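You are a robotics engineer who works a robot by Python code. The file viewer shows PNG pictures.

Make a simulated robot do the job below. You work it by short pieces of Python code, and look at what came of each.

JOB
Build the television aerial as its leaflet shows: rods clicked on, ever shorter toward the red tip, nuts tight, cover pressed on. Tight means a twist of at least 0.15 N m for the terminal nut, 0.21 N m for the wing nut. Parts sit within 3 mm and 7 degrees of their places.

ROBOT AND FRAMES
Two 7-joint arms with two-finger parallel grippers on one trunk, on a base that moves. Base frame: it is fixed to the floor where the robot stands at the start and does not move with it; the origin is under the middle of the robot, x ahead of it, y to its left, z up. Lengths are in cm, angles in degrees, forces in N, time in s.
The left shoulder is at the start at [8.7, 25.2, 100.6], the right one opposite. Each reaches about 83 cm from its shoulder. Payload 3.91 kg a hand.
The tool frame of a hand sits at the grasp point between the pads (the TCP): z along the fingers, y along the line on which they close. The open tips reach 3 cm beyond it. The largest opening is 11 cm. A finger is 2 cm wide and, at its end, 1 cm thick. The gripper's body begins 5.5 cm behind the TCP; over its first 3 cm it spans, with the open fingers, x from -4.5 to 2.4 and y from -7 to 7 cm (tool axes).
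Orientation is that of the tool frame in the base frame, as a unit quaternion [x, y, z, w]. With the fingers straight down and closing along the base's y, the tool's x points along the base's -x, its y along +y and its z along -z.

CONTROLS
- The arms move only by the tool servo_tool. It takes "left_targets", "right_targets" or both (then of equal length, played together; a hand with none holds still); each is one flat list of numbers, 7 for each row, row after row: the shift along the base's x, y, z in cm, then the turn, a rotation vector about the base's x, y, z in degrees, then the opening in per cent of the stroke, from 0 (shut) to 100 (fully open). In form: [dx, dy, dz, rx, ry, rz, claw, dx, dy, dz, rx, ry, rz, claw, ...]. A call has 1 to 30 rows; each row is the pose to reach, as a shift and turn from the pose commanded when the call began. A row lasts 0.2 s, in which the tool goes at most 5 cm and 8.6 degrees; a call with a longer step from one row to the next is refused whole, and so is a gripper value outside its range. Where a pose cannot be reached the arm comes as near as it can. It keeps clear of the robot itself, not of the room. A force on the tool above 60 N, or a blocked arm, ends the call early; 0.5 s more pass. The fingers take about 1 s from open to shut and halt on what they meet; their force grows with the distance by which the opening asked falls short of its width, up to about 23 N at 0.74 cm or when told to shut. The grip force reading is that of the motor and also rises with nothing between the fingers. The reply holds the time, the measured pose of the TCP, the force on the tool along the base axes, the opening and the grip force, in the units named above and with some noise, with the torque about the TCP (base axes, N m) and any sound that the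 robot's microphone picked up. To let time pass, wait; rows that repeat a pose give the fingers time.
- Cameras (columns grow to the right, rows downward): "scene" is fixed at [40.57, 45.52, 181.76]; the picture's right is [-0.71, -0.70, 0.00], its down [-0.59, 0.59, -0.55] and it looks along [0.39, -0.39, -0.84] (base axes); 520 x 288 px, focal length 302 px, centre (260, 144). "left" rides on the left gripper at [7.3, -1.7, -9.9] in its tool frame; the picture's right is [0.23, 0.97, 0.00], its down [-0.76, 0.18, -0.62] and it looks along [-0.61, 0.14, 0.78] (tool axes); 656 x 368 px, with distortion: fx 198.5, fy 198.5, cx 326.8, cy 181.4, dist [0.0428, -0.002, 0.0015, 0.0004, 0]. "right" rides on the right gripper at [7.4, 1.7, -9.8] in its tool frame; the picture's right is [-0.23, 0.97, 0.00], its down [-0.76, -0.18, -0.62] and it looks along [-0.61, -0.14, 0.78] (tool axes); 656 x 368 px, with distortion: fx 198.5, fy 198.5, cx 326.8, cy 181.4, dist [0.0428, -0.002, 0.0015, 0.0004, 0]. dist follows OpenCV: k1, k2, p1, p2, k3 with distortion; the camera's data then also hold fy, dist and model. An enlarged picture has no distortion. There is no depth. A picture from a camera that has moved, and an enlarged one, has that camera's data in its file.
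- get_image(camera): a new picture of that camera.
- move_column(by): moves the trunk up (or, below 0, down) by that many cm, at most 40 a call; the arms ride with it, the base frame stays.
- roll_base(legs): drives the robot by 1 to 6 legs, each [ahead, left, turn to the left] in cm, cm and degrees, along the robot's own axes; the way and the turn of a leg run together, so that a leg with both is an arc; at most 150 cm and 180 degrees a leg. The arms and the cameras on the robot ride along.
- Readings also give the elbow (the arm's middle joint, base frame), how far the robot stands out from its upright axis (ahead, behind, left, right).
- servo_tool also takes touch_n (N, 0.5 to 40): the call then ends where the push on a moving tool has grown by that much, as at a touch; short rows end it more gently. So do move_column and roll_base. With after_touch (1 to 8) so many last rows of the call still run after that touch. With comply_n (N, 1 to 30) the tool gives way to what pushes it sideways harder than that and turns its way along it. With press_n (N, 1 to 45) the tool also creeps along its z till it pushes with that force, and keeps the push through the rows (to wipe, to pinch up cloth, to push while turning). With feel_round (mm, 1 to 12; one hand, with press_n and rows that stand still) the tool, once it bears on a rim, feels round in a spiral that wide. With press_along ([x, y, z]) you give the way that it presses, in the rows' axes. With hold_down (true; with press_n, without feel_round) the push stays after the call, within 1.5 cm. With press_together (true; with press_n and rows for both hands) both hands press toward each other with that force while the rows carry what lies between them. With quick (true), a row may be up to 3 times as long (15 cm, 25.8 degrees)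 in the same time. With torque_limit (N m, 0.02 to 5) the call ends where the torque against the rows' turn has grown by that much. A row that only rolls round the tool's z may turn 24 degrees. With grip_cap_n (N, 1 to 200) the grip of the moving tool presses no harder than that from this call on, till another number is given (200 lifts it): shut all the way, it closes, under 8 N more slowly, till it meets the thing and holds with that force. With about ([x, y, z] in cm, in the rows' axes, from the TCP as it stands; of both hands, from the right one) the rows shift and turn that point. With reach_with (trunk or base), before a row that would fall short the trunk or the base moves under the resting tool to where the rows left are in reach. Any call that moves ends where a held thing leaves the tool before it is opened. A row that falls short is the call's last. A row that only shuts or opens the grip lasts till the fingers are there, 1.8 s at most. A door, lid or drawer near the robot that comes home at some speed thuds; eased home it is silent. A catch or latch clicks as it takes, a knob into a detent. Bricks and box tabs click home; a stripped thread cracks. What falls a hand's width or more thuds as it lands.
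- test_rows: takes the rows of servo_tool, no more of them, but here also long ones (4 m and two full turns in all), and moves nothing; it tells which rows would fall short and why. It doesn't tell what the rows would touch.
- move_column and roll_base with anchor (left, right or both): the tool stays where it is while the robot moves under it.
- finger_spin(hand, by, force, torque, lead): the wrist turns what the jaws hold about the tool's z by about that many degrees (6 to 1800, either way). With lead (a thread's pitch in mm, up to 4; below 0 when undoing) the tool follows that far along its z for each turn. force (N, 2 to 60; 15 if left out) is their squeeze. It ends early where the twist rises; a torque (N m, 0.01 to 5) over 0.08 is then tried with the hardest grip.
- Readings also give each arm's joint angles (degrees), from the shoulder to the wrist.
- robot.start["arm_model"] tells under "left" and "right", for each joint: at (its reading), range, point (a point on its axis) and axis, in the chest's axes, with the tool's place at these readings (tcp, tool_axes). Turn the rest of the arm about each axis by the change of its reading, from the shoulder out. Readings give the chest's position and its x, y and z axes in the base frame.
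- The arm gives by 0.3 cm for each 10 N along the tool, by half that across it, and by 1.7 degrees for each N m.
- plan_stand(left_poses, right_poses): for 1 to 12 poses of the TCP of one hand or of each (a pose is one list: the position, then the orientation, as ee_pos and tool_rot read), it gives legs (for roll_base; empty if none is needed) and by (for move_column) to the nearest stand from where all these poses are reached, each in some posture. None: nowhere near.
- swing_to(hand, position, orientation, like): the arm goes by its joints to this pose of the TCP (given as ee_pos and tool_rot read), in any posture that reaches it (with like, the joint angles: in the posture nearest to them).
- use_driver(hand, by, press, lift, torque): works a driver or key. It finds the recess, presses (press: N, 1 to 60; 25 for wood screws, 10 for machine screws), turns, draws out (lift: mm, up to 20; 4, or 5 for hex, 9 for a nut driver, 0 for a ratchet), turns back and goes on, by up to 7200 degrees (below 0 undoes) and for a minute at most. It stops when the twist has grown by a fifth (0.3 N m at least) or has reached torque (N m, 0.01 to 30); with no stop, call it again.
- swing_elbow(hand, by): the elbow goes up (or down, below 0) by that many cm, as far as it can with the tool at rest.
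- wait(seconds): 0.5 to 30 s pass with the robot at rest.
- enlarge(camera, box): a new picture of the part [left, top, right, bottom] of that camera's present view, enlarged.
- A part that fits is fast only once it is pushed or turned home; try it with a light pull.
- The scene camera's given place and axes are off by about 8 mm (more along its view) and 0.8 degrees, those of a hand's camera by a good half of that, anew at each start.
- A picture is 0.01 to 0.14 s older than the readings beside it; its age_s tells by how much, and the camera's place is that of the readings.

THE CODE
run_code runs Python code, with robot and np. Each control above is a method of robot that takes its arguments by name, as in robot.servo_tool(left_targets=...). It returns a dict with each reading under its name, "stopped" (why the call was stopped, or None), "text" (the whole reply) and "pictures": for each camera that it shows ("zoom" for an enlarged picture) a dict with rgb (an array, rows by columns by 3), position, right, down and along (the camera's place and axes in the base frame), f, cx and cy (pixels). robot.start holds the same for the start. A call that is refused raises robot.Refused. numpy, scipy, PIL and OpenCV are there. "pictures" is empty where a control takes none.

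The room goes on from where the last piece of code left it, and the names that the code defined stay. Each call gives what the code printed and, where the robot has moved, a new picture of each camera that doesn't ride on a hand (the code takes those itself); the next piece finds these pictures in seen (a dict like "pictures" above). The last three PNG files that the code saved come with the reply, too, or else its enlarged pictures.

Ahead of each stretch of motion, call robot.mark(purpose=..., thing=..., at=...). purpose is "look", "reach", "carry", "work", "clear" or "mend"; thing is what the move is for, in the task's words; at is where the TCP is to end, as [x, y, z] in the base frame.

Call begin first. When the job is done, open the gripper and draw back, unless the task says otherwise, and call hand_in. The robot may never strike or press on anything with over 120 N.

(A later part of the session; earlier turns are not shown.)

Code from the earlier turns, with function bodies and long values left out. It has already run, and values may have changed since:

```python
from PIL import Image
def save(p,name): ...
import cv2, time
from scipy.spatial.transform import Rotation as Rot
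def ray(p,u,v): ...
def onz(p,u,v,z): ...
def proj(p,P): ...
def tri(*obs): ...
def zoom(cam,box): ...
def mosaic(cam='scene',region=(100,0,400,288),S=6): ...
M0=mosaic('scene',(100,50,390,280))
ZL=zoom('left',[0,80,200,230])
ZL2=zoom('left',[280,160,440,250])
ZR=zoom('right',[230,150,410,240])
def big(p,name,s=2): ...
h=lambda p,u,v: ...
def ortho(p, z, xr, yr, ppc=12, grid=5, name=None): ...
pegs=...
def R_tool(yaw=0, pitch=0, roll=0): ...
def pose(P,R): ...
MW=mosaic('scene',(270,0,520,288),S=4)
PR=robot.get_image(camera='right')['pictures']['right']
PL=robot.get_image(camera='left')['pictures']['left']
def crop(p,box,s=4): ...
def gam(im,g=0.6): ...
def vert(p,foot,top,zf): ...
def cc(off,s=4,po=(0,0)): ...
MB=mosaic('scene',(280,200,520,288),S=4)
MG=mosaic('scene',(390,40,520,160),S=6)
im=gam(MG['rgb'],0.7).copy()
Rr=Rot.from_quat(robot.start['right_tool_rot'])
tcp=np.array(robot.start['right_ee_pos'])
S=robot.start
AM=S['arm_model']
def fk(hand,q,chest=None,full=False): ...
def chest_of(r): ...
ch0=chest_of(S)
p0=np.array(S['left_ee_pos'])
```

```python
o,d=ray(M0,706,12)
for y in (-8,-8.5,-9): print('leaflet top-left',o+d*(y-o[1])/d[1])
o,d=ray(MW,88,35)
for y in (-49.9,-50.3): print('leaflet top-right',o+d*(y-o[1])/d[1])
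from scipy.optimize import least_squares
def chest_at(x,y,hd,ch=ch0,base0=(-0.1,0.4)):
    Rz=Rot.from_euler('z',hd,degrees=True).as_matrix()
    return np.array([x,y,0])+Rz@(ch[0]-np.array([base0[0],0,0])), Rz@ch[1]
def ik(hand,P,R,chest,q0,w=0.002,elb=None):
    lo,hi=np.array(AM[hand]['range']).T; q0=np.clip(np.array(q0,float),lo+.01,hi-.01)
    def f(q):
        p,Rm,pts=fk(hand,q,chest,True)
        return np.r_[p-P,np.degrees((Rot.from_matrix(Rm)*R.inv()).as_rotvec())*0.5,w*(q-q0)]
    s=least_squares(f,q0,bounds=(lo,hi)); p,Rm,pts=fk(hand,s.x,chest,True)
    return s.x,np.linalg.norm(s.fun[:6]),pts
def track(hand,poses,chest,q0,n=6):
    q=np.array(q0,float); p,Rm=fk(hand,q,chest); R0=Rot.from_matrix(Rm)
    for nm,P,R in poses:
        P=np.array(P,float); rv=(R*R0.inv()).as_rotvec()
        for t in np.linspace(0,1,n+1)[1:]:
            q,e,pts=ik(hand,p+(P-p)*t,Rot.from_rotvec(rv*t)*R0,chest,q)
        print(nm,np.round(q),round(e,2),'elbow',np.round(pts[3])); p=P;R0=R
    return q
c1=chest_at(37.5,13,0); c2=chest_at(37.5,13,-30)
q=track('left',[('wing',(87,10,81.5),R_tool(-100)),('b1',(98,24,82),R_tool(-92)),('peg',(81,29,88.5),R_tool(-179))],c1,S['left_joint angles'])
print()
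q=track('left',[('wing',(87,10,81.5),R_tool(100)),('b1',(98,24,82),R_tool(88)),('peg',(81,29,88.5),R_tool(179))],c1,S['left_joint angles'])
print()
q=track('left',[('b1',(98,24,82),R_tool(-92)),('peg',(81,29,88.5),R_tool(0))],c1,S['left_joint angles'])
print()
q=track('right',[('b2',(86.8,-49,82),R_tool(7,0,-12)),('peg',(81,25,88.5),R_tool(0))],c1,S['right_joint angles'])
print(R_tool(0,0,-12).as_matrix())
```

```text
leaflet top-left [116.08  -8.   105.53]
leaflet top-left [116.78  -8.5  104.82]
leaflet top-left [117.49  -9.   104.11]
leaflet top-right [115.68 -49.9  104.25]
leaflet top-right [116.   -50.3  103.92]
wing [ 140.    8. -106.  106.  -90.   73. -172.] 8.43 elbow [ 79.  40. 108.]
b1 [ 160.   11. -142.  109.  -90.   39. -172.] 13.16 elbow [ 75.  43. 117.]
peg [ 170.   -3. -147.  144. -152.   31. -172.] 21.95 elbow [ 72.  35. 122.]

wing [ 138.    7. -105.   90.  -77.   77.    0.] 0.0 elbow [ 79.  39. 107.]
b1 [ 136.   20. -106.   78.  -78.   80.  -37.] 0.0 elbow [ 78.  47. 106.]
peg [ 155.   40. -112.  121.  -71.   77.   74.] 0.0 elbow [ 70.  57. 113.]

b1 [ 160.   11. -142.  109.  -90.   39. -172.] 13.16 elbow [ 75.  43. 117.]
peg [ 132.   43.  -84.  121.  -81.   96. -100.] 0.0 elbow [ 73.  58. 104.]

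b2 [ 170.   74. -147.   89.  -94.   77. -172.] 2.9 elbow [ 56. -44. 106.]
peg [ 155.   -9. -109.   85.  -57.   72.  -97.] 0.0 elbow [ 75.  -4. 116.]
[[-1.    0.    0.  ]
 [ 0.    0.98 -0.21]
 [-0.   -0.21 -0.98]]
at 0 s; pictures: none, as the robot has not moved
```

```python
LOG=[]
def st(r):
    global ST
    ST=r; LOG.append({k:v for k,v in r.items() if k not in('pictures',)}); return r
def show(r,hands=('left','right')):
    print('t',r['time_s'],'stopped:',r['stopped'],'base',r.get('robot x, y, heading'),'chest',r.get('chest position'),'out',r.get('stands out'))
    for h_ in hands:
        print(' ',h_,r[h_+'_ee_pos'],'rot',r[h_+'_tool_rot'],'F',r[h_+'_ft_force'],'M',r[h_+'_moment'],'w',r[h_+'_width'],'g',r[h_+'_grip_force'],'\n     q',r[h_+'_joint angles'],'elb',r[h_+'_elbow'])
    known=('time_s','left_','right_','trunk travel','robot x','stands out','chest')
    for l in r['text'].split('\n'):
        if not l.startswith(known): print('  >',l)
robot.mark(purpose='reach',thing='wing nut',at=[80,20,114])
r=st(robot.roll_base(legs=[[37.0,12.6,0]])); show(r); print(r['text'])
for c in ['left','right']:
    g=robot.get_image(camera=c); big(g['pictures'][c],c+'.png')
print(g.keys())
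```

```text
t 2.8 stopped: None base [37.5, 12.51, -0.3] chest [44.2, 12.5, 101.72] out [48.0, 32.0, 41.1, 54.5]
  left [79.85, 19.82, 114.09] rot [0.002, 1.0, 0.0, -0.001] F [0.7, 0.0, -0.7] M [-0.04, 0.03, -0.01] w 10.96 g 0.1 
     q [157.9, 19.9, -74.0, 88.1, -57.2, 115.2, -99.8] elb [72.58, 46.01, 118.43]
  right [79.94, -13.01, 112.69] rot [0.002, 1.0, 0.0, 0.0] F [-0.6, -0.4, 0.2] M [0.02, 0.04, 0.01] w 10.99 g 0.0 
     q [167.1, 47.4, -89.1, 98.8, -54.8, 115.2, -120.1] elb [64.25, -35.09, 117.32]
time_s: 2.8
left_ee_pos: [79.85, 19.82, 114.09]
left_tool_rot: [0.002, 1.0, 0.0, -0.001]
left_ft_force: [0.7, 0.0, -0.7]
left_moment: [-0.04, 0.03, -0.01]
left_width: 10.96
left_grip_force: 0.1
left_joint angles: [157.9, 19.9, -74.0, 88.1, -57.2, 115.2, -99.8]
left_elbow: [72.58, 46.01, 118.43]
right_ee_pos: [79.94, -13.01, 112.69]
right_tool_rot: [0.002, 1.0, 0.0, 0.0]
right_ft_force: [-0.6, -0.4, 0.2]
right_moment: [0.02, 0.04, 0.01]
right_width: 10.99
right_grip_force: 0.0
right_joint angles: [167.1, 47.4, -89.1, 98.8, -54.8, 115.2, -120.1]
right_elbow: [64.25, -35.09, 117.32]
trunk travel left (down, up): [-26.5, 24.9]
robot x, y, heading: [37.5, 12.51, -0.3]
stands out: [48.0, 32.0, 41.1, 54.5]
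chest position: [44.2, 12.5, 101.72]
chest axes: [[0.8146, -0.0024, -0.58], [0.003, 1.0, 0.0], [0.58, -0.0017, 0.8146]]
dict_keys(['stopped', 'text', 'taken', 'pictures'])
at 3 s; pictures: scene, left.png, right.png
```

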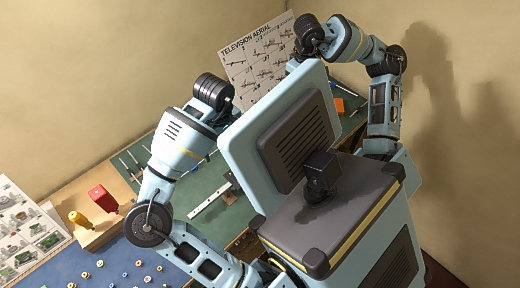

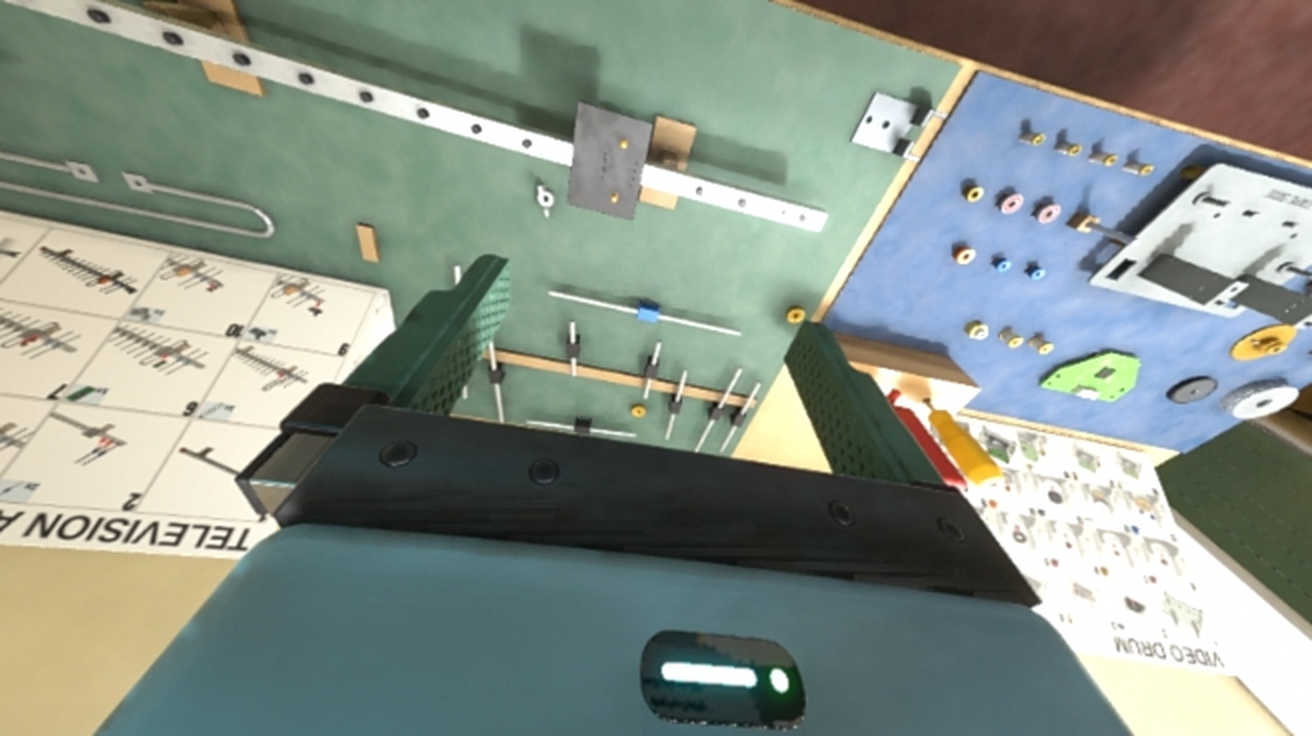

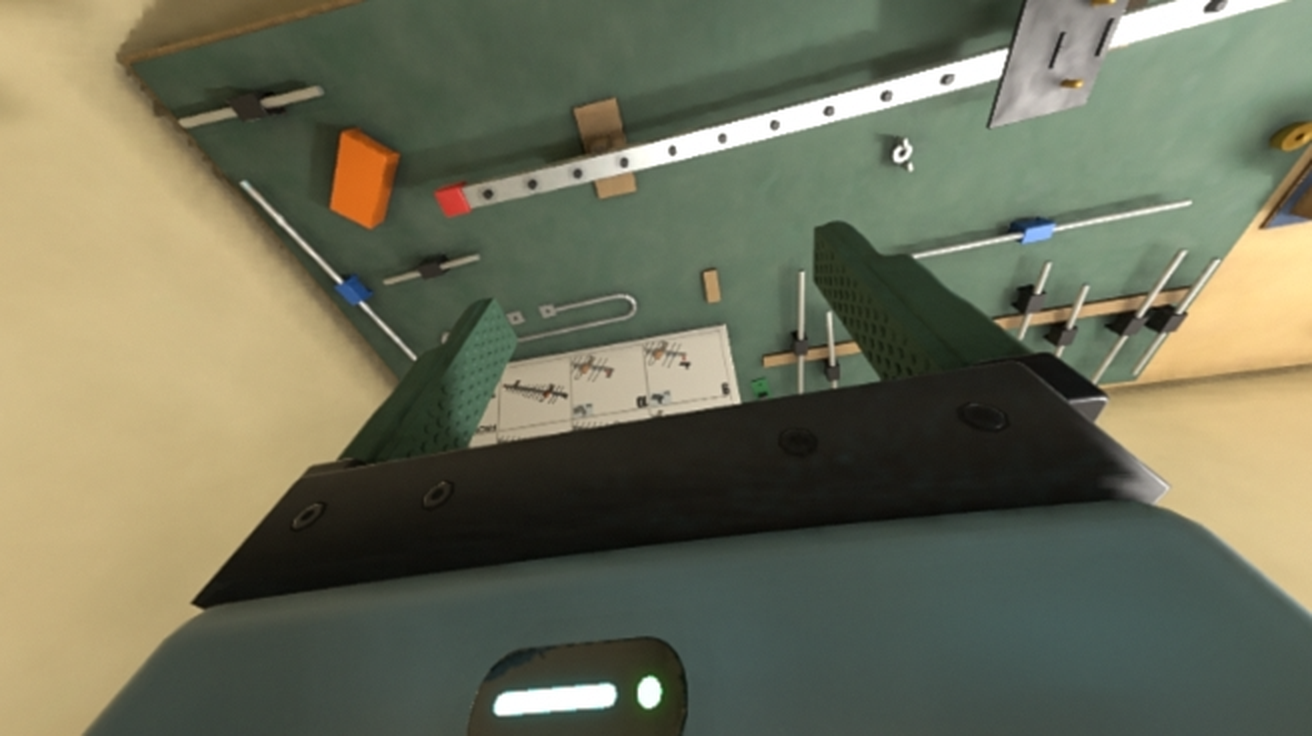

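```python
np.set_printoptions(precision=3,suppress=True,linewidth=160)
for i in range(3):
    p=robot.get_image(camera='left')['pictures']['left']; print(p['position'],p['along'],p['right'])
def snap(cam):
    p=robot.get_image(camera=cam)['pictures'][cam]; p['cam']=cam; return p
def zat(cam,P,S=6,base=None):
    base=base or snap(cam)
    u,v=proj(corr(base),P); H,W=base['rgb'].shape[:2]; w,h_=W/S,H/S
    x=min(max(u-w/2,0),W-w); y=min(max(v-h_/2,0),H-h_)
    z=zoom(cam,[x,y,x+w,y+h_]); z['cam']=cam; return z
CAL={'left':np.zeros(6),'right':np.zeros(6),'scene':np.zeros(6)}
def corr(p,c=None):
    # apply the mount correction (camera axes: shift cm, rotation deg)
    c=CAL[p['cam']] if c is None else c
    A=np.array([p['right'],p['down'],p['along']],float).T
    U,_,Vt=np.linalg.svd(A); A=U@Vt
    B=A@Rot.from_rotvec(np.radians(c[3:])).as_matrix()
    q=dict(p); q['position']=np.array(p['position'])+A@c[:3]; q['right'],q['down'],q['along']=B.T; return q
M0['cam']='scene'
bl=snap('left'); br=snap('right')
z1=zat('left',(81,22,85),4,bl); z2=zat('right',(80,-4,85),4,br)
print({k:v for k,v in z1.items() if k!='rgb'})
big(z1,'a.png');big(z2,'b.png')
```

```text
[ 72.48  18.17 123.96] [ 0.607  0.141 -0.782] [-0.224  0.975  0.001]
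[ 72.48  18.17 123.96] [ 0.607  0.141 -0.782] [-0.224  0.975  0.001]
[ 72.48  18.17 123.96] [ 0.607  0.141 -0.782] [-0.224  0.975  0.001]
{'position': array([ 72.48,  18.17, 123.96]), 'right': array([-0.224,  0.975,  0.001]), 'down': array([0.762, 0.175, 0.623]), 'along': array([ 0.607,  0.141, -0.782]), 'f': 801.5, 'cx': 288.9, 'cy': 562.7, 'age_s': 0.025, 'cam': 'left'}
at 3 s; pictures: a.png, b.png
```

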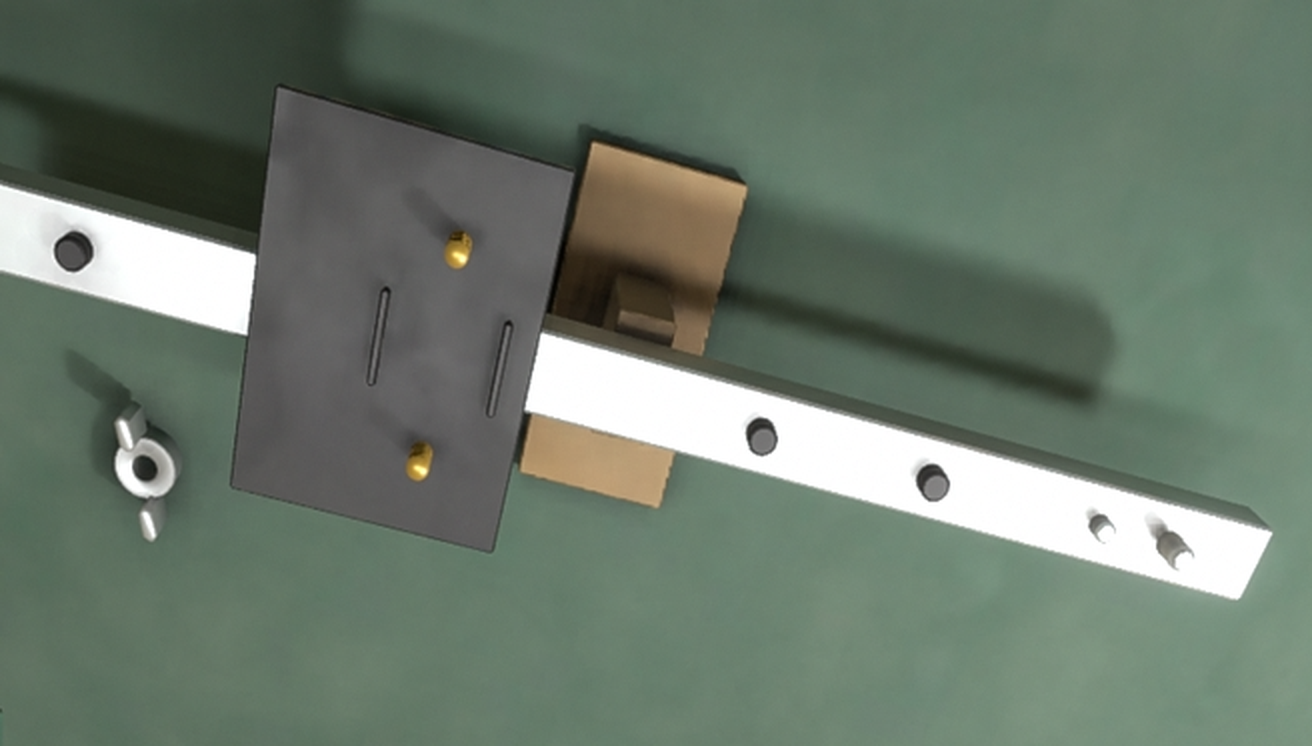

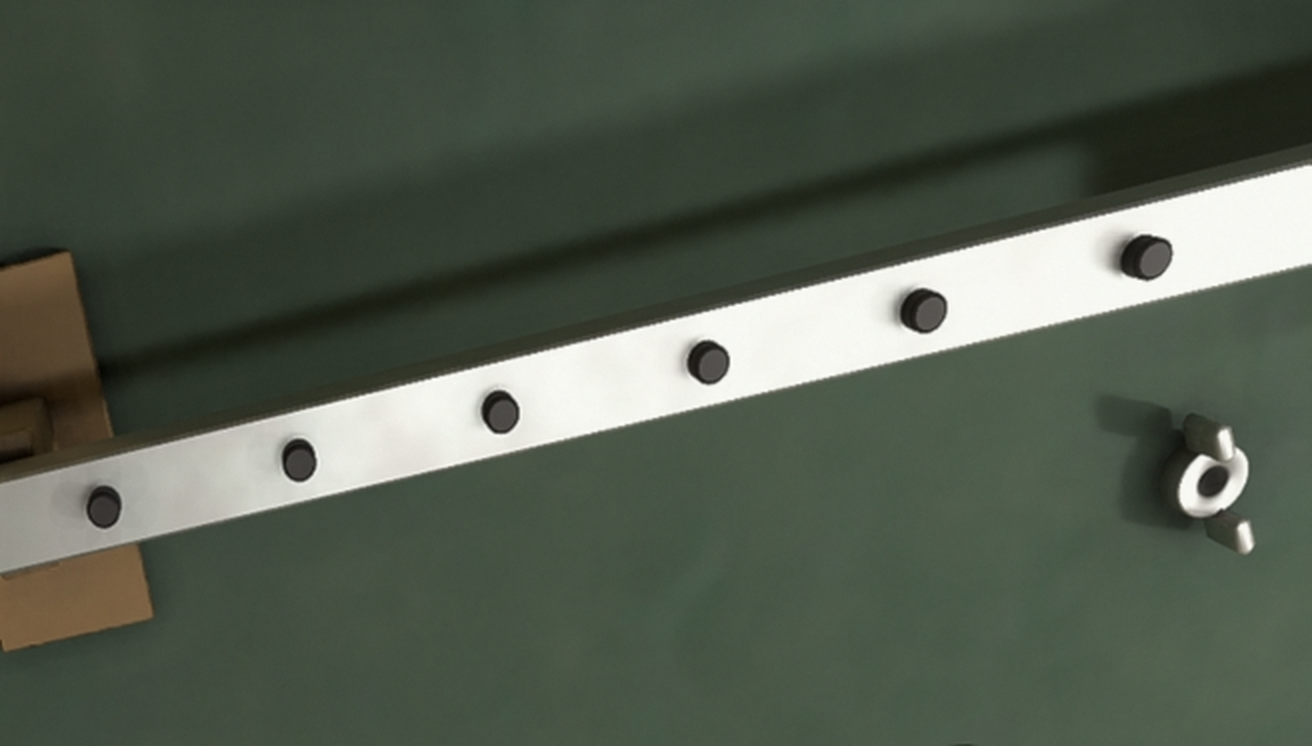

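```python
from scipy import ndimage as ndi
def hmosaic(cam,S=4,region=(0,0,656,260)):
    base=snap(cam); H,W=base['rgb'].shape[:2]; w,h_=W/S,H/S
    x0,y0,x1,y1=region
    f=base['f']*S; cx=(base['cx']-x0)*S; cy=(base['cy']-y0)*S
    out=np.zeros((int((y1-y0)*S),int((x1-x0)*S),3),np.uint8); best=np.zeros(out.shape[:2],np.float32)
    nx=max(1,int(np.ceil((x1-x0-w)/(w*0.9)))+1); ny=max(1,int(np.ceil((y1-y0-h_)/(h_*0.85)))+1)
    for y in np.linspace(y0,max(y0,y1-h_),ny):
        for x in np.linspace(x0,max(x0,x1-w),nx):
            z=zoom(cam,[x,y,x+w,y+h_]); s=f/z['f']
            M=np.array([[s,0,cx-z['cx']*s],[0,s,cy-z['cy']*s]])
            im=cv2.warpAffine(z['rgb'],M,out.shape[1::-1],flags=cv2.INTER_CUBIC)
            m=np.zeros(z['rgb'].shape[:2],np.uint8);m[2:-2,2:-2]=255
            m=cv2.warpAffine(cv2.distanceTransform(m,cv2.DIST_L2,3),M,out.shape[1::-1])
            k=m>best; out[k]=im[k]; best[k]=m[k]
    return dict(rgb=out,position=base['position'],right=base['right'],down=base['down'],along=base['along'],f=f,cx=cx,cy=cy,cam=cam)
VL1=hmosaic('left'); VR1=hmosaic('right')
print(repr(VL1['along']), VL1['along'].tolist())
def score(im,kind):
    im=im.astype(np.float32); r,g,b=im[...,0],im[...,1],im[...,2]
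    if kind=='dark': return -im.mean(-1)
    if kind=='yellow': return (r-b)/(r+g+b+30)*255
    if kind=='blue': return (b-r)/(r+g+b+30)*255
    if kind=='red': return (r-g)/(r+g+b+30)*255
    if kind=='notgreen': return -(g-(r+b)/2)/(r+g+b+30)*255
def blob(p,P,r,kind,search=1.0,frac=0.5,dbg=None):
    q=corr(p); u,v=proj(q,P); dz=np.dot(np.array(P)-q['position'],q['along'])
    if dz<2: return None
    ppc=q['f']/dz*np.linalg.norm(np.array(P)-q['position'])/dz; R=int((r+search)*ppc)+3
    H,W=p['rgb'].shape[:2]
    if not(r*ppc<u<W-r*ppc and r*ppc<v<H-r*ppc): return None
    x0,y0=max(int(u)-R,0),max(int(v)-R,0); sub=p['rgb'][y0:int(v)+R,x0:int(u)+R]
    s=cv2.GaussianBlur(score(sub,kind),(0,0),0.6)
    yy,xx=np.mgrid[:s.shape[0],:s.shape[1]]
    sg=r*q['f']/dz*0.7
    dog=cv2.GaussianBlur(s,(0,0),sg)-cv2.GaussianBlur(s,(0,0),sg*2)
    dog[np.hypot(xx-(u-x0),yy-(v-y0))>search*ppc]=-1e9
    j,i=np.unravel_index(dog.argmax(),dog.shape); d=np.hypot(xx-i,yy-j); rr=r*q['f']/dz
    fg=np.median(s[d<rr*0.7]); bg=np.median(s[(d>rr*1.5)&(d<rr*2.0)])
    if fg-bg<15: return None
    lab,n=ndi.label(ndi.binary_fill_holes(s>bg+(fg-bg)*frac))
    if lab[j,i]==0: return None
    m=lab==lab[j,i]; a=m.sum()/(np.pi*rr*rr*ppc/(q['f']/dz))
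    if m[0].any() or m[-1].any() or m[:,0].any() or m[:,-1].any() or a>2.4 or a<0.6: return None
    cy,cx=ndi.center_of_mass(m)
    if dbg is not None:
        t=sub.copy(); t[m^ndi.binary_erosion(m)]=(255,0,0); dbg.append(cv2.resize(t,(110,110)))
    return cx+x0,cy+y0
PTS={};KIND={}
for i,q in enumerate(pegs[2:]):
    n=['r2','r1'][i] if i<2 else f'p{i-1}'
    PTS[n]=onz(M0,q[0],q[1]+2,85.4); KIND[n]=(0.35,'dark',0.6)
PTS['nut1']=onz(M0,366,568,78.7);PTS['nut2']=onz(M0,347,945,78.7)
KIND['nut1']=KIND['nut2']=(1.05,'yellow',0.5)
PTS['b1']=onz(M0,561,708,79.3);PTS['b2']=onz(M0,1400,207,79.3);KIND['b1']=KIND['b2']=(1.2,'blue',0.5)
PTS['tip']=onz(M0,1331,355,84.4);KIND['tip']=(1.2,'red',0.5)
PTS['s1']=np.array([83.09,17.63,86.2]);PTS['s2']=np.array([78.72,17.74,86.2]);KIND['s1']=KIND['s2']=(0.33,'yellow',0.4)
OBS=[]
def gather(p,names=None,search=1.5,out='dbg.png',add=True):
    dbg=[];got=[]
    for n in (names or KIND):
        r,k,fr=KIND[n]; b=blob(p,PTS[n],r,k,search,fr,dbg)
        if b is not None:
            cv2.putText(dbg[-1],n,(2,12),0,0.45,(255,0,255),1); got.append((p,n,*b))
    if add: OBS.extend(got)
    return dbg if add else (got,dbg)
def sheet(rows,name='dbg.png',n=14):
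    L=[t for r in rows for t in r+[np.zeros((110,110,3),np.uint8)]]
    L+= [np.zeros((110,110,3),np.uint8)]*(-len(L)%n)
    Image.fromarray(np.vstack([np.hstack(L[i:i+n]) for i in range(0,len(L),n)])).save(name)
sheet([gather(M0),gather(VL1),gather(VR1)])
```

```text
array([ 0.607,  0.141, -0.782]) [0.6071, 0.1405, -0.782]
at 3 s; pictures: dbg.png
```

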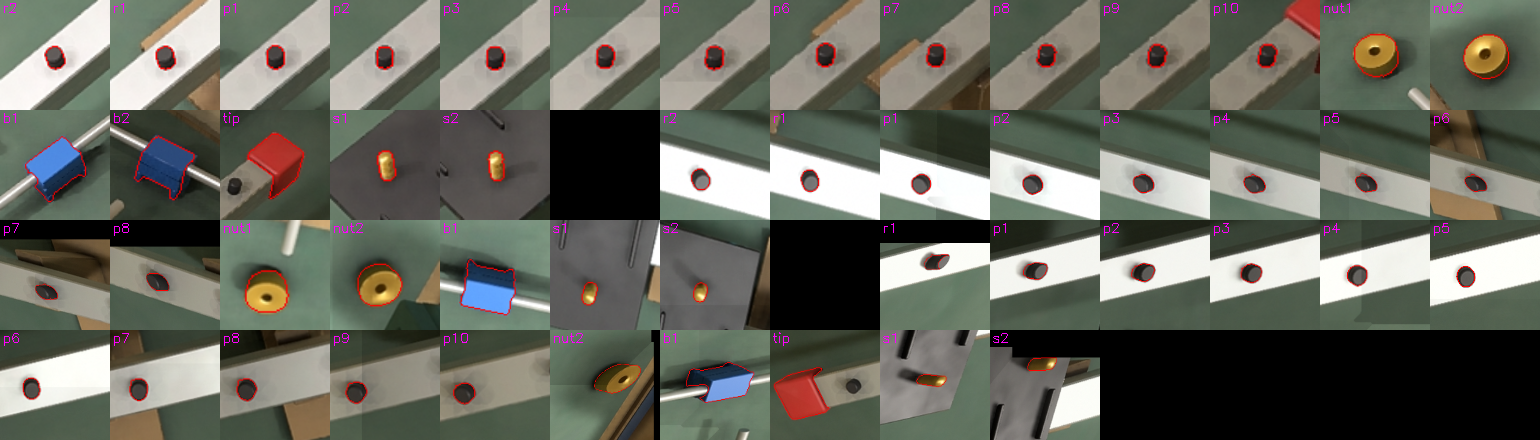

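```python
OBS=[o for o in OBS if not(o[0] is VR1 and o[1] in('r1','s2','nut2'))]
ZL['cam']=ZL2['cam']='left'; ZR['cam']='right'; z1['cam']='left'; z2['cam']='right'
def man(n,*obs):
    for p,u,v in obs: OBS.append((p,n,u,v))
    if n not in PTS: PTS[n]=tri(*[(corr(p),u,v) for p,u,v in obs])[0]
c=cc((1250,160))
man('Jend1',(M0,*c(993,968)),h(ZL,552,341),h(ZR,502,348))
man('cf1',(M0,*c(832,940)),h(ZL,603,376),h(ZR,531,373))
man('cf2',(M0,*c(648,936)),h(ZL,667,424),h(ZR,603,408))
c=cc((640,640))
man('pl1',(M0,*c(1062,542)),h(ZL2,314,459),h(z1,279,87))
man('pl2',(M0,*c(747,805)),h(ZL2,486,487),h(z1,573,172))
man('pl3',(M0,*c(386,447)),h(z1,493,551))
man('pl4',(M0,*c(702,197)),h(z1,231,487))
man('f1',(M0,*c(550,1175)),h(ZL2,587,376),h(z1,746,185))
man('f2',(M0,*c(745,1010)),h(ZL2,490,359),h(z1,592,143))
man('f3',(M0,1213,556),h(ZR,1143,331),h(z2,70,252))
man('wing',(M0,*c(778,185)),h(z1,145,468),h(z2,1213,482))
dbg=gather(ZL,['b2','tip'],2.5)
EXTRA=[]
def ba(verbose=True):
    cnt={}
    for o in OBS: cnt[o[1]]=cnt.get(o[1],0)+1
    names=[n for n in cnt if cnt[n]>=2]; obs=[o for o in OBS if o[1] in names]
    cams=['left','right','scene']; views={}
    for o in obs: views.setdefault(id(o[0]),(o[0],[]))[1].append(o)
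    poses=sorted({(v[0]['cam'],)+tuple(v[0]['position']) for v in views.values() if v[0]['cam']!='scene'})
    x0=np.r_[np.concatenate([CAL[c] for c in cams]),np.concatenate([PTS[n] for n in names]),np.zeros(6*len(poses))]
    ix={n:18+3*i for i,n in enumerate(names)}; k0=18+3*len(names)
    def f(x,detail=False):
        res=[];D=[]
        for p,os_ in views.values():
            c=x[6*cams.index(p['cam']):][:6]
            if p['cam']!='scene':
                k=k0+6*poses.index((p['cam'],)+tuple(p['position'])); c=c+x[k:k+6]
            q=corr(p,c); P=np.array([x[ix[o[1]]:ix[o[1]]+3] for o in os_])
            e=(proj(q,P)-np.array([o[2:4] for o in os_])); dist=(P-q['position'])@q['along']
            ecm=e*dist[:,None]/q['f']
            sg=np.array([0.08 if o[1] in('b1','b2','tip') else 0.015 for o in os_]); sg=np.hypot(sg,dist/q['f']*0.4)
            res.append((ecm/sg[:,None]).ravel()); D+=[(p['cam'],o[1],np.round(ee,3)) for o,ee in zip(os_,ecm)]
        if detail: return D
        res.append(x[:18]/np.array([.3]*3+[.3]*3+[.3]*3+[.3]*3+[.6,.6,1.0]+[.5]*3))
        res.append(x[k0:]/np.tile([.02]*3+[.04]*3,len(poses)))
        for g in EXTRA: res.append(g(x,ix))
        return np.concatenate(res)
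    s=least_squares(f,x0,loss='soft_l1',f_scale=2,x_scale=0.1)
    for i,c in enumerate(cams): CAL[c]=s.x[6*i:6*i+6]
    for n in names: PTS[n]=s.x[ix[n]:ix[n]+3]
    sd=np.sqrt(np.diag(np.linalg.inv(s.jac.T@s.jac)))
    if verbose:
        for i,c in enumerate(cams): print(c,CAL[c],'sd',sd[6*i:6*i+6])
        D=f(s.x,True); print('rms',np.sqrt(np.mean([d[2]**2 for d in D])),'worst',sorted(D,key=lambda d:-np.abs(d[2]).max())[:5])
        print('pose dev',np.abs(s.x[k0:]).reshape(-1,6).max(0))
    return {n:sd[ix[n]:ix[n]+3] for n in names}
sd=ba()
for n in sd: print(n,PTS[n],sd[n])
```

```text
left [-0.004 -0.183 -0.465  0.321  0.131 -0.   ] sd [0.223 0.23  0.294 0.107 0.167 0.134]
right [ 0.168  0.292  0.527 -0.106  0.222  0.002] sd [0.23  0.243 0.303 0.165 0.181 0.139]
scene [ 0.247  0.454 -0.364  0.581  0.009 -0.395] sd [0.294 0.366 0.344 0.204 0.12  0.097]
rms 0.0195564886930144 worst [('right', 'f3', array([-0.014,  0.133])), ('scene', 'f3', array([-0.018,  0.089])), ('scene', 'cf2', array([ 0.013, -0.063])), ('scene', 'f2', array([-0.049, -0.025])), ('left', 'Jend1', array([-0.049,  0.039]))]
pose dev [0.004 0.009 0.003 0.043 0.019 0.03 ]
r2 [81.246 28.77  85.626] [0.267 0.258 0.31 ]
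r1 [81.163 24.583 85.638] [0.266 0.256 0.308]
p1 [80.853  9.118 85.629] [0.264 0.254 0.295]
p2 [80.775  5.026 85.621] [0.264 0.254 0.293]
p3 [80.692  0.942 85.648] [0.263 0.254 0.293]
p4 [80.612 -3.149 85.654] [0.263 0.254 0.294]
p5 [80.526 -7.237 85.651] [0.263 0.255 0.296]
p6 [ 80.451 -11.334  85.641] [0.263 0.255 0.299]
p7 [ 80.375 -15.433  85.62 ] [0.264 0.256 0.303]
p8 [ 80.297 -19.532  85.612] [0.264 0.258 0.308]
p9 [ 80.212 -23.606  85.63 ] [0.265 0.265 0.336]
p10 [ 80.134 -27.695  85.626] [0.266 0.276 0.355]
nut1 [116.189  25.914  79.466] [0.353 0.276 0.399]
nut2 [94.433 42.251 79.487] [0.286 0.282 0.355]
b1 [97.842 23.468 80.237] [0.287 0.273 0.341]
b2 [ 87.636 -50.53   79.863] [0.335 0.385 0.439]
tip [ 80.071 -31.517  84.488] [0.276 0.288 0.357]
s1 [83.198 17.086 86.517] [0.265 0.254 0.3  ]
s2 [78.833 17.156 86.436] [0.264 0.254 0.309]
Jend1 [ 70.433 -39.472  80.529] [0.271 0.273 0.334]
cf1 [ 73.398 -39.387  78.851] [0.273 0.278 0.337]
cf2 [ 75.808 -37.035  78.971] [0.274 0.277 0.335]
pl1 [76.897 13.062 85.682] [0.262 0.255 0.295]
pl2 [77.026 19.211 85.632] [0.263 0.255 0.298]
pl3 [85.076 19.108 85.717] [0.269 0.256 0.318]
pl4 [85.009 12.862 85.616] [0.273 0.258 0.341]
f1 [77.178 23.602 79.054] [0.268 0.267 0.31 ]
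f2 [77.155 19.722 79.001] [0.267 0.267 0.307]
f3 [ 76.415 -15.437  79.439] [0.267 0.268 0.317]
wing [87.063  9.791 79.695] [0.27  0.266 0.306]
at 3 s; pictures: none, as the robot has not moved
```

```python
from scipy.spatial.transform import Slerp
OPEN={'left':100.,'right':100.}
def cur(hand): return np.array(ST[hand+'_ee_pos'],float),Rot.from_quat(ST[hand+'_tool_rot'])
def pct(w): return float(np.clip(w/11*100,0,100))
def plan(hand,wps,v=21,w=40,smooth=0.4,start=None):
    # wps: (P, R or None, width cm or None[, speed])
    P0,R0=start[:2] if start else cur(hand); o=start[2] if start else OPEN[hand]
    T=[0];Ps=[P0];Rs=[R0];Os=[o]
    for wp in wps:
        P=np.array(wp[0],float); R=wp[1] if wp[1] is not None else Rs[-1]
        oo=pct(wp[2]) if len(wp)>2 and wp[2] is not None else Os[-1]; vv=wp[3] if len(wp)>3 else v
        dt=max(np.linalg.norm(P-Ps[-1])/vv,np.degrees((R*Rs[-1].inv()).magnitude())/w,abs(oo-Os[-1])/100,0.05)
        T.append(T[-1]+dt);Ps.append(P);Rs.append(R);Os.append(oo)
    n=max(1,int(np.ceil((T[-1]+smooth)/0.2-1e-6))); T=np.array(T)*(n*0.2-smooth)/T[-1] if n*0.2>smooth else np.array(T)
    sl=Slerp(T,Rot.concatenate(Rs)); Ps=np.array(Ps); out=[]
    for k in range(1,n+1):
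        ts=np.clip(k*0.2-np.linspace(0,smooth,9),0,T[-1])
        if k==n: ts[:]=T[-1]
        P=np.array([np.interp(ts,T,Ps[:,i]).mean() for i in range(3)])
        out.append((P,sl(ts).mean(),float(np.interp(ts,T,Os).mean())))
    return out
def rows(seq,P0,R0):
    L=[]
    for P,R,o in seq: L+=[*(P-P0),*np.degrees((R*R0.inv()).as_rotvec()),float(np.clip(o,0,100))]
    return [round(float(x),4) for x in L]
def run(seqs,test=True,quiet=False,**kw):
    n=max(len(s) for s in seqs.values()); seqs={h_:s+[s[-1]]*(n-len(s)) for h_,s in seqs.items()}
    if test:
        step=int(np.ceil(n/30)); idx=list(range(n-1,-1,-step))[::-1]
        t=robot.test_rows(**{h_+'_targets':rows([s[i] for i in idx],*cur(h_)) for h_,s in seqs.items()})['text']
        if 'every row is in reach' not in t: raise RuntimeError(t)
    base={h_:cur(h_) for h_ in seqs}; k=int(np.ceil(n/30)); m=int(np.ceil(n/k))
    for i in range(0,n,m):
        r=st(robot.servo_tool(**{h_+'_targets':rows(s[i:i+m],*base[h_]) for h_,s in seqs.items()},**kw))
        for h_,s in seqs.items(): OPEN[h_]=s[i:i+m][-1][2]; base[h_]=s[i:i+m][-1][:2]
        if r['stopped']: break
    if not quiet or r['stopped']: show(r,list(seqs))
    return r
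def go(hand,wps,v=21,w=40,smooth=0.4,**kw): return run({hand:plan(hand,wps,v,w,smooth)},**kw)
def ypr(R):
    e=(R*Rot.from_quat([0,1,0,0]).inv()).as_euler('ZYX',degrees=True); return np.array([e[0],-e[1],e[2]])
def predict(hand,seq,r=None):
    r=r or ST; q=np.array(r[hand+'_joint angles']); ch=chest_of(r); out=[]
    for P,R,o in seq:
        q,e,pts=ik(hand,P,R,ch,q); out.append((q,e,pts))
    return out
# wings' direction
a=tri((corr(z1),*h(z1,124,424)[1:]),(corr(z2),*h(z2,1226,440)[1:])); b=tri((corr(z1),*h(z1,150,535)[1:]),(corr(z2),*h(z2,1244,543)[1:]))
print(a,b,np.degrees(np.arctan2(*(b[0]-a[0])[1::-1])))
seq=plan('left',[((87.06,9.8,91.5),R_tool(110),4.6)])
print(len(seq),predict('left',seq)[-1])
robot.mark(purpose='reach',thing='wing nut',at=[87.06,9.8,82.2])
r=run({'left':seq}); print(ypr(cur('left')[1]))
VL2=hmosaic('left'); Image.fromarray(VL2['rgb']).resize((1640,650),Image.LANCZOS).save('a.png')
```

```text
(array([85.777,  9.404, 80.849]), [0.136, 0.136]) (array([88.369, 10.217, 80.735]), [0.007, 0.007]) 17.42622432971799
16 (array([ 149.371,    6.938, -103.158,   86.673,  -65.481,   82.13 ,    5.423]), np.float64(2.3448118534679708e-05), array([[ 45.884,  30.695, 100.56 ],
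       [ 45.905,  37.695, 100.56 ],
       [ 54.971,  38.879, 104.583],
       [ 76.706,  38.726, 113.474],
       [ 81.845,  29.828, 113.364],
       [ 87.054,   9.801, 110.504],
       [ 87.051,   9.801, 104.996]]))
t 6.8 stopped: None base [37.52, 12.52, -0.3] chest [44.19, 12.51, 101.74] out [56.4, 32.0, 32.9, 54.5]
  left [87.02, 9.98, 91.58] rot [0.819, -0.574, -0.002, 0.0] F [-0.7, 0.6, 0.8] M [0.01, 0.01, 0.01] w 4.61 g 0.0 
     q [149.3, 7.1, -103.1, 86.9, -65.3, 82.4, 5.3] elb [76.65, 38.82, 113.65]
  > left joints allow a turn about the tool's z of: [180.0, -180.0]
[109.95    0.188   0.132]
at 7 s; pictures: scene, a.png
```

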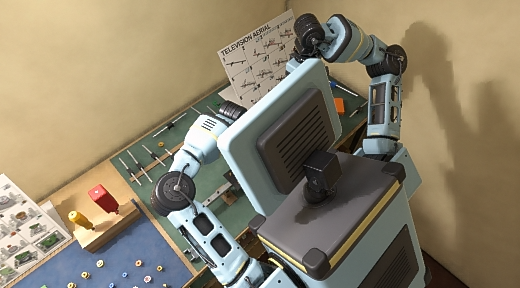

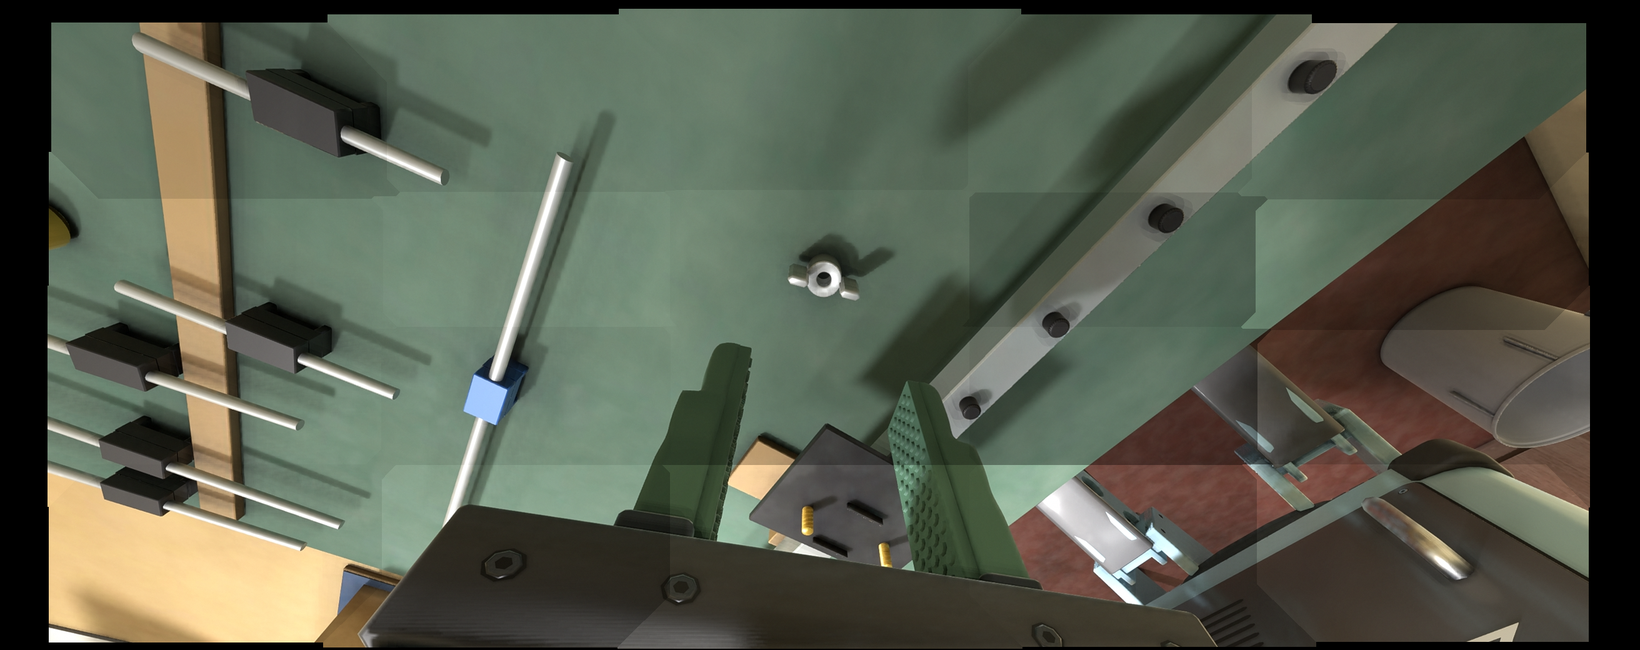

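```python
def toolpose(p):
    # tool pose that belongs to a hand-camera picture
    A=np.array([p['right'],p['down'],p['along']],float).T; U,_,Vt=np.linalg.svd(A); A=U@Vt
    Rc,tc=MOUNT[p['cam']]; Rt=A@Rc.T; return np.array(p['position'])-Rt@tc,Rot.from_matrix(Rt)
MOUNT={}
for hd,p in (('left',PL),('right',PR)):
    Rt=Rot.from_quat(S[hd+'_tool_rot']).as_matrix(); A=np.array([p['right'],p['down'],p['along']],float).T; U,_,Vt=np.linalg.svd(A); A=U@Vt
    MOUNT[hd]=(Rt.T@A,Rt.T@(np.array(p['position'])-np.array(S[hd+'_ee_pos']))); print(MOUNT[hd])
print(toolpose(VL2)[0],ypr(toolpose(VL2)[1]),toolpose(VL1)[0],LOG[0]['left_ee_pos'])
sheet([gather(VL2,['p1','p2','p3','p4','s1','b1'],1.2)])
P,R=toolpose(VL2)
za=zat('left',P+R.apply([0,0,3]),5); zb=zat('left',PTS['wing'],6)
big(za,'a.png');big(zb,'b.png')
```

```text
(array([[ 0.227, -0.763, -0.606],
       [ 0.974,  0.177,  0.142],
       [-0.001, -0.622,  0.783]]), array([ 7.24 , -1.69 , -9.945]))
(array([[-0.224, -0.763, -0.607],
       [ 0.974, -0.176, -0.139],
       [-0.001, -0.622,  0.783]]), array([ 7.247,  1.661, -9.83 ]))
[87.143  9.852 91.525] [109.86    0.421   0.205] [ 79.737  19.844 114.025] [79.85, 19.82, 114.09]
at 7 s; pictures: dbg.png, a.png, b.png
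```

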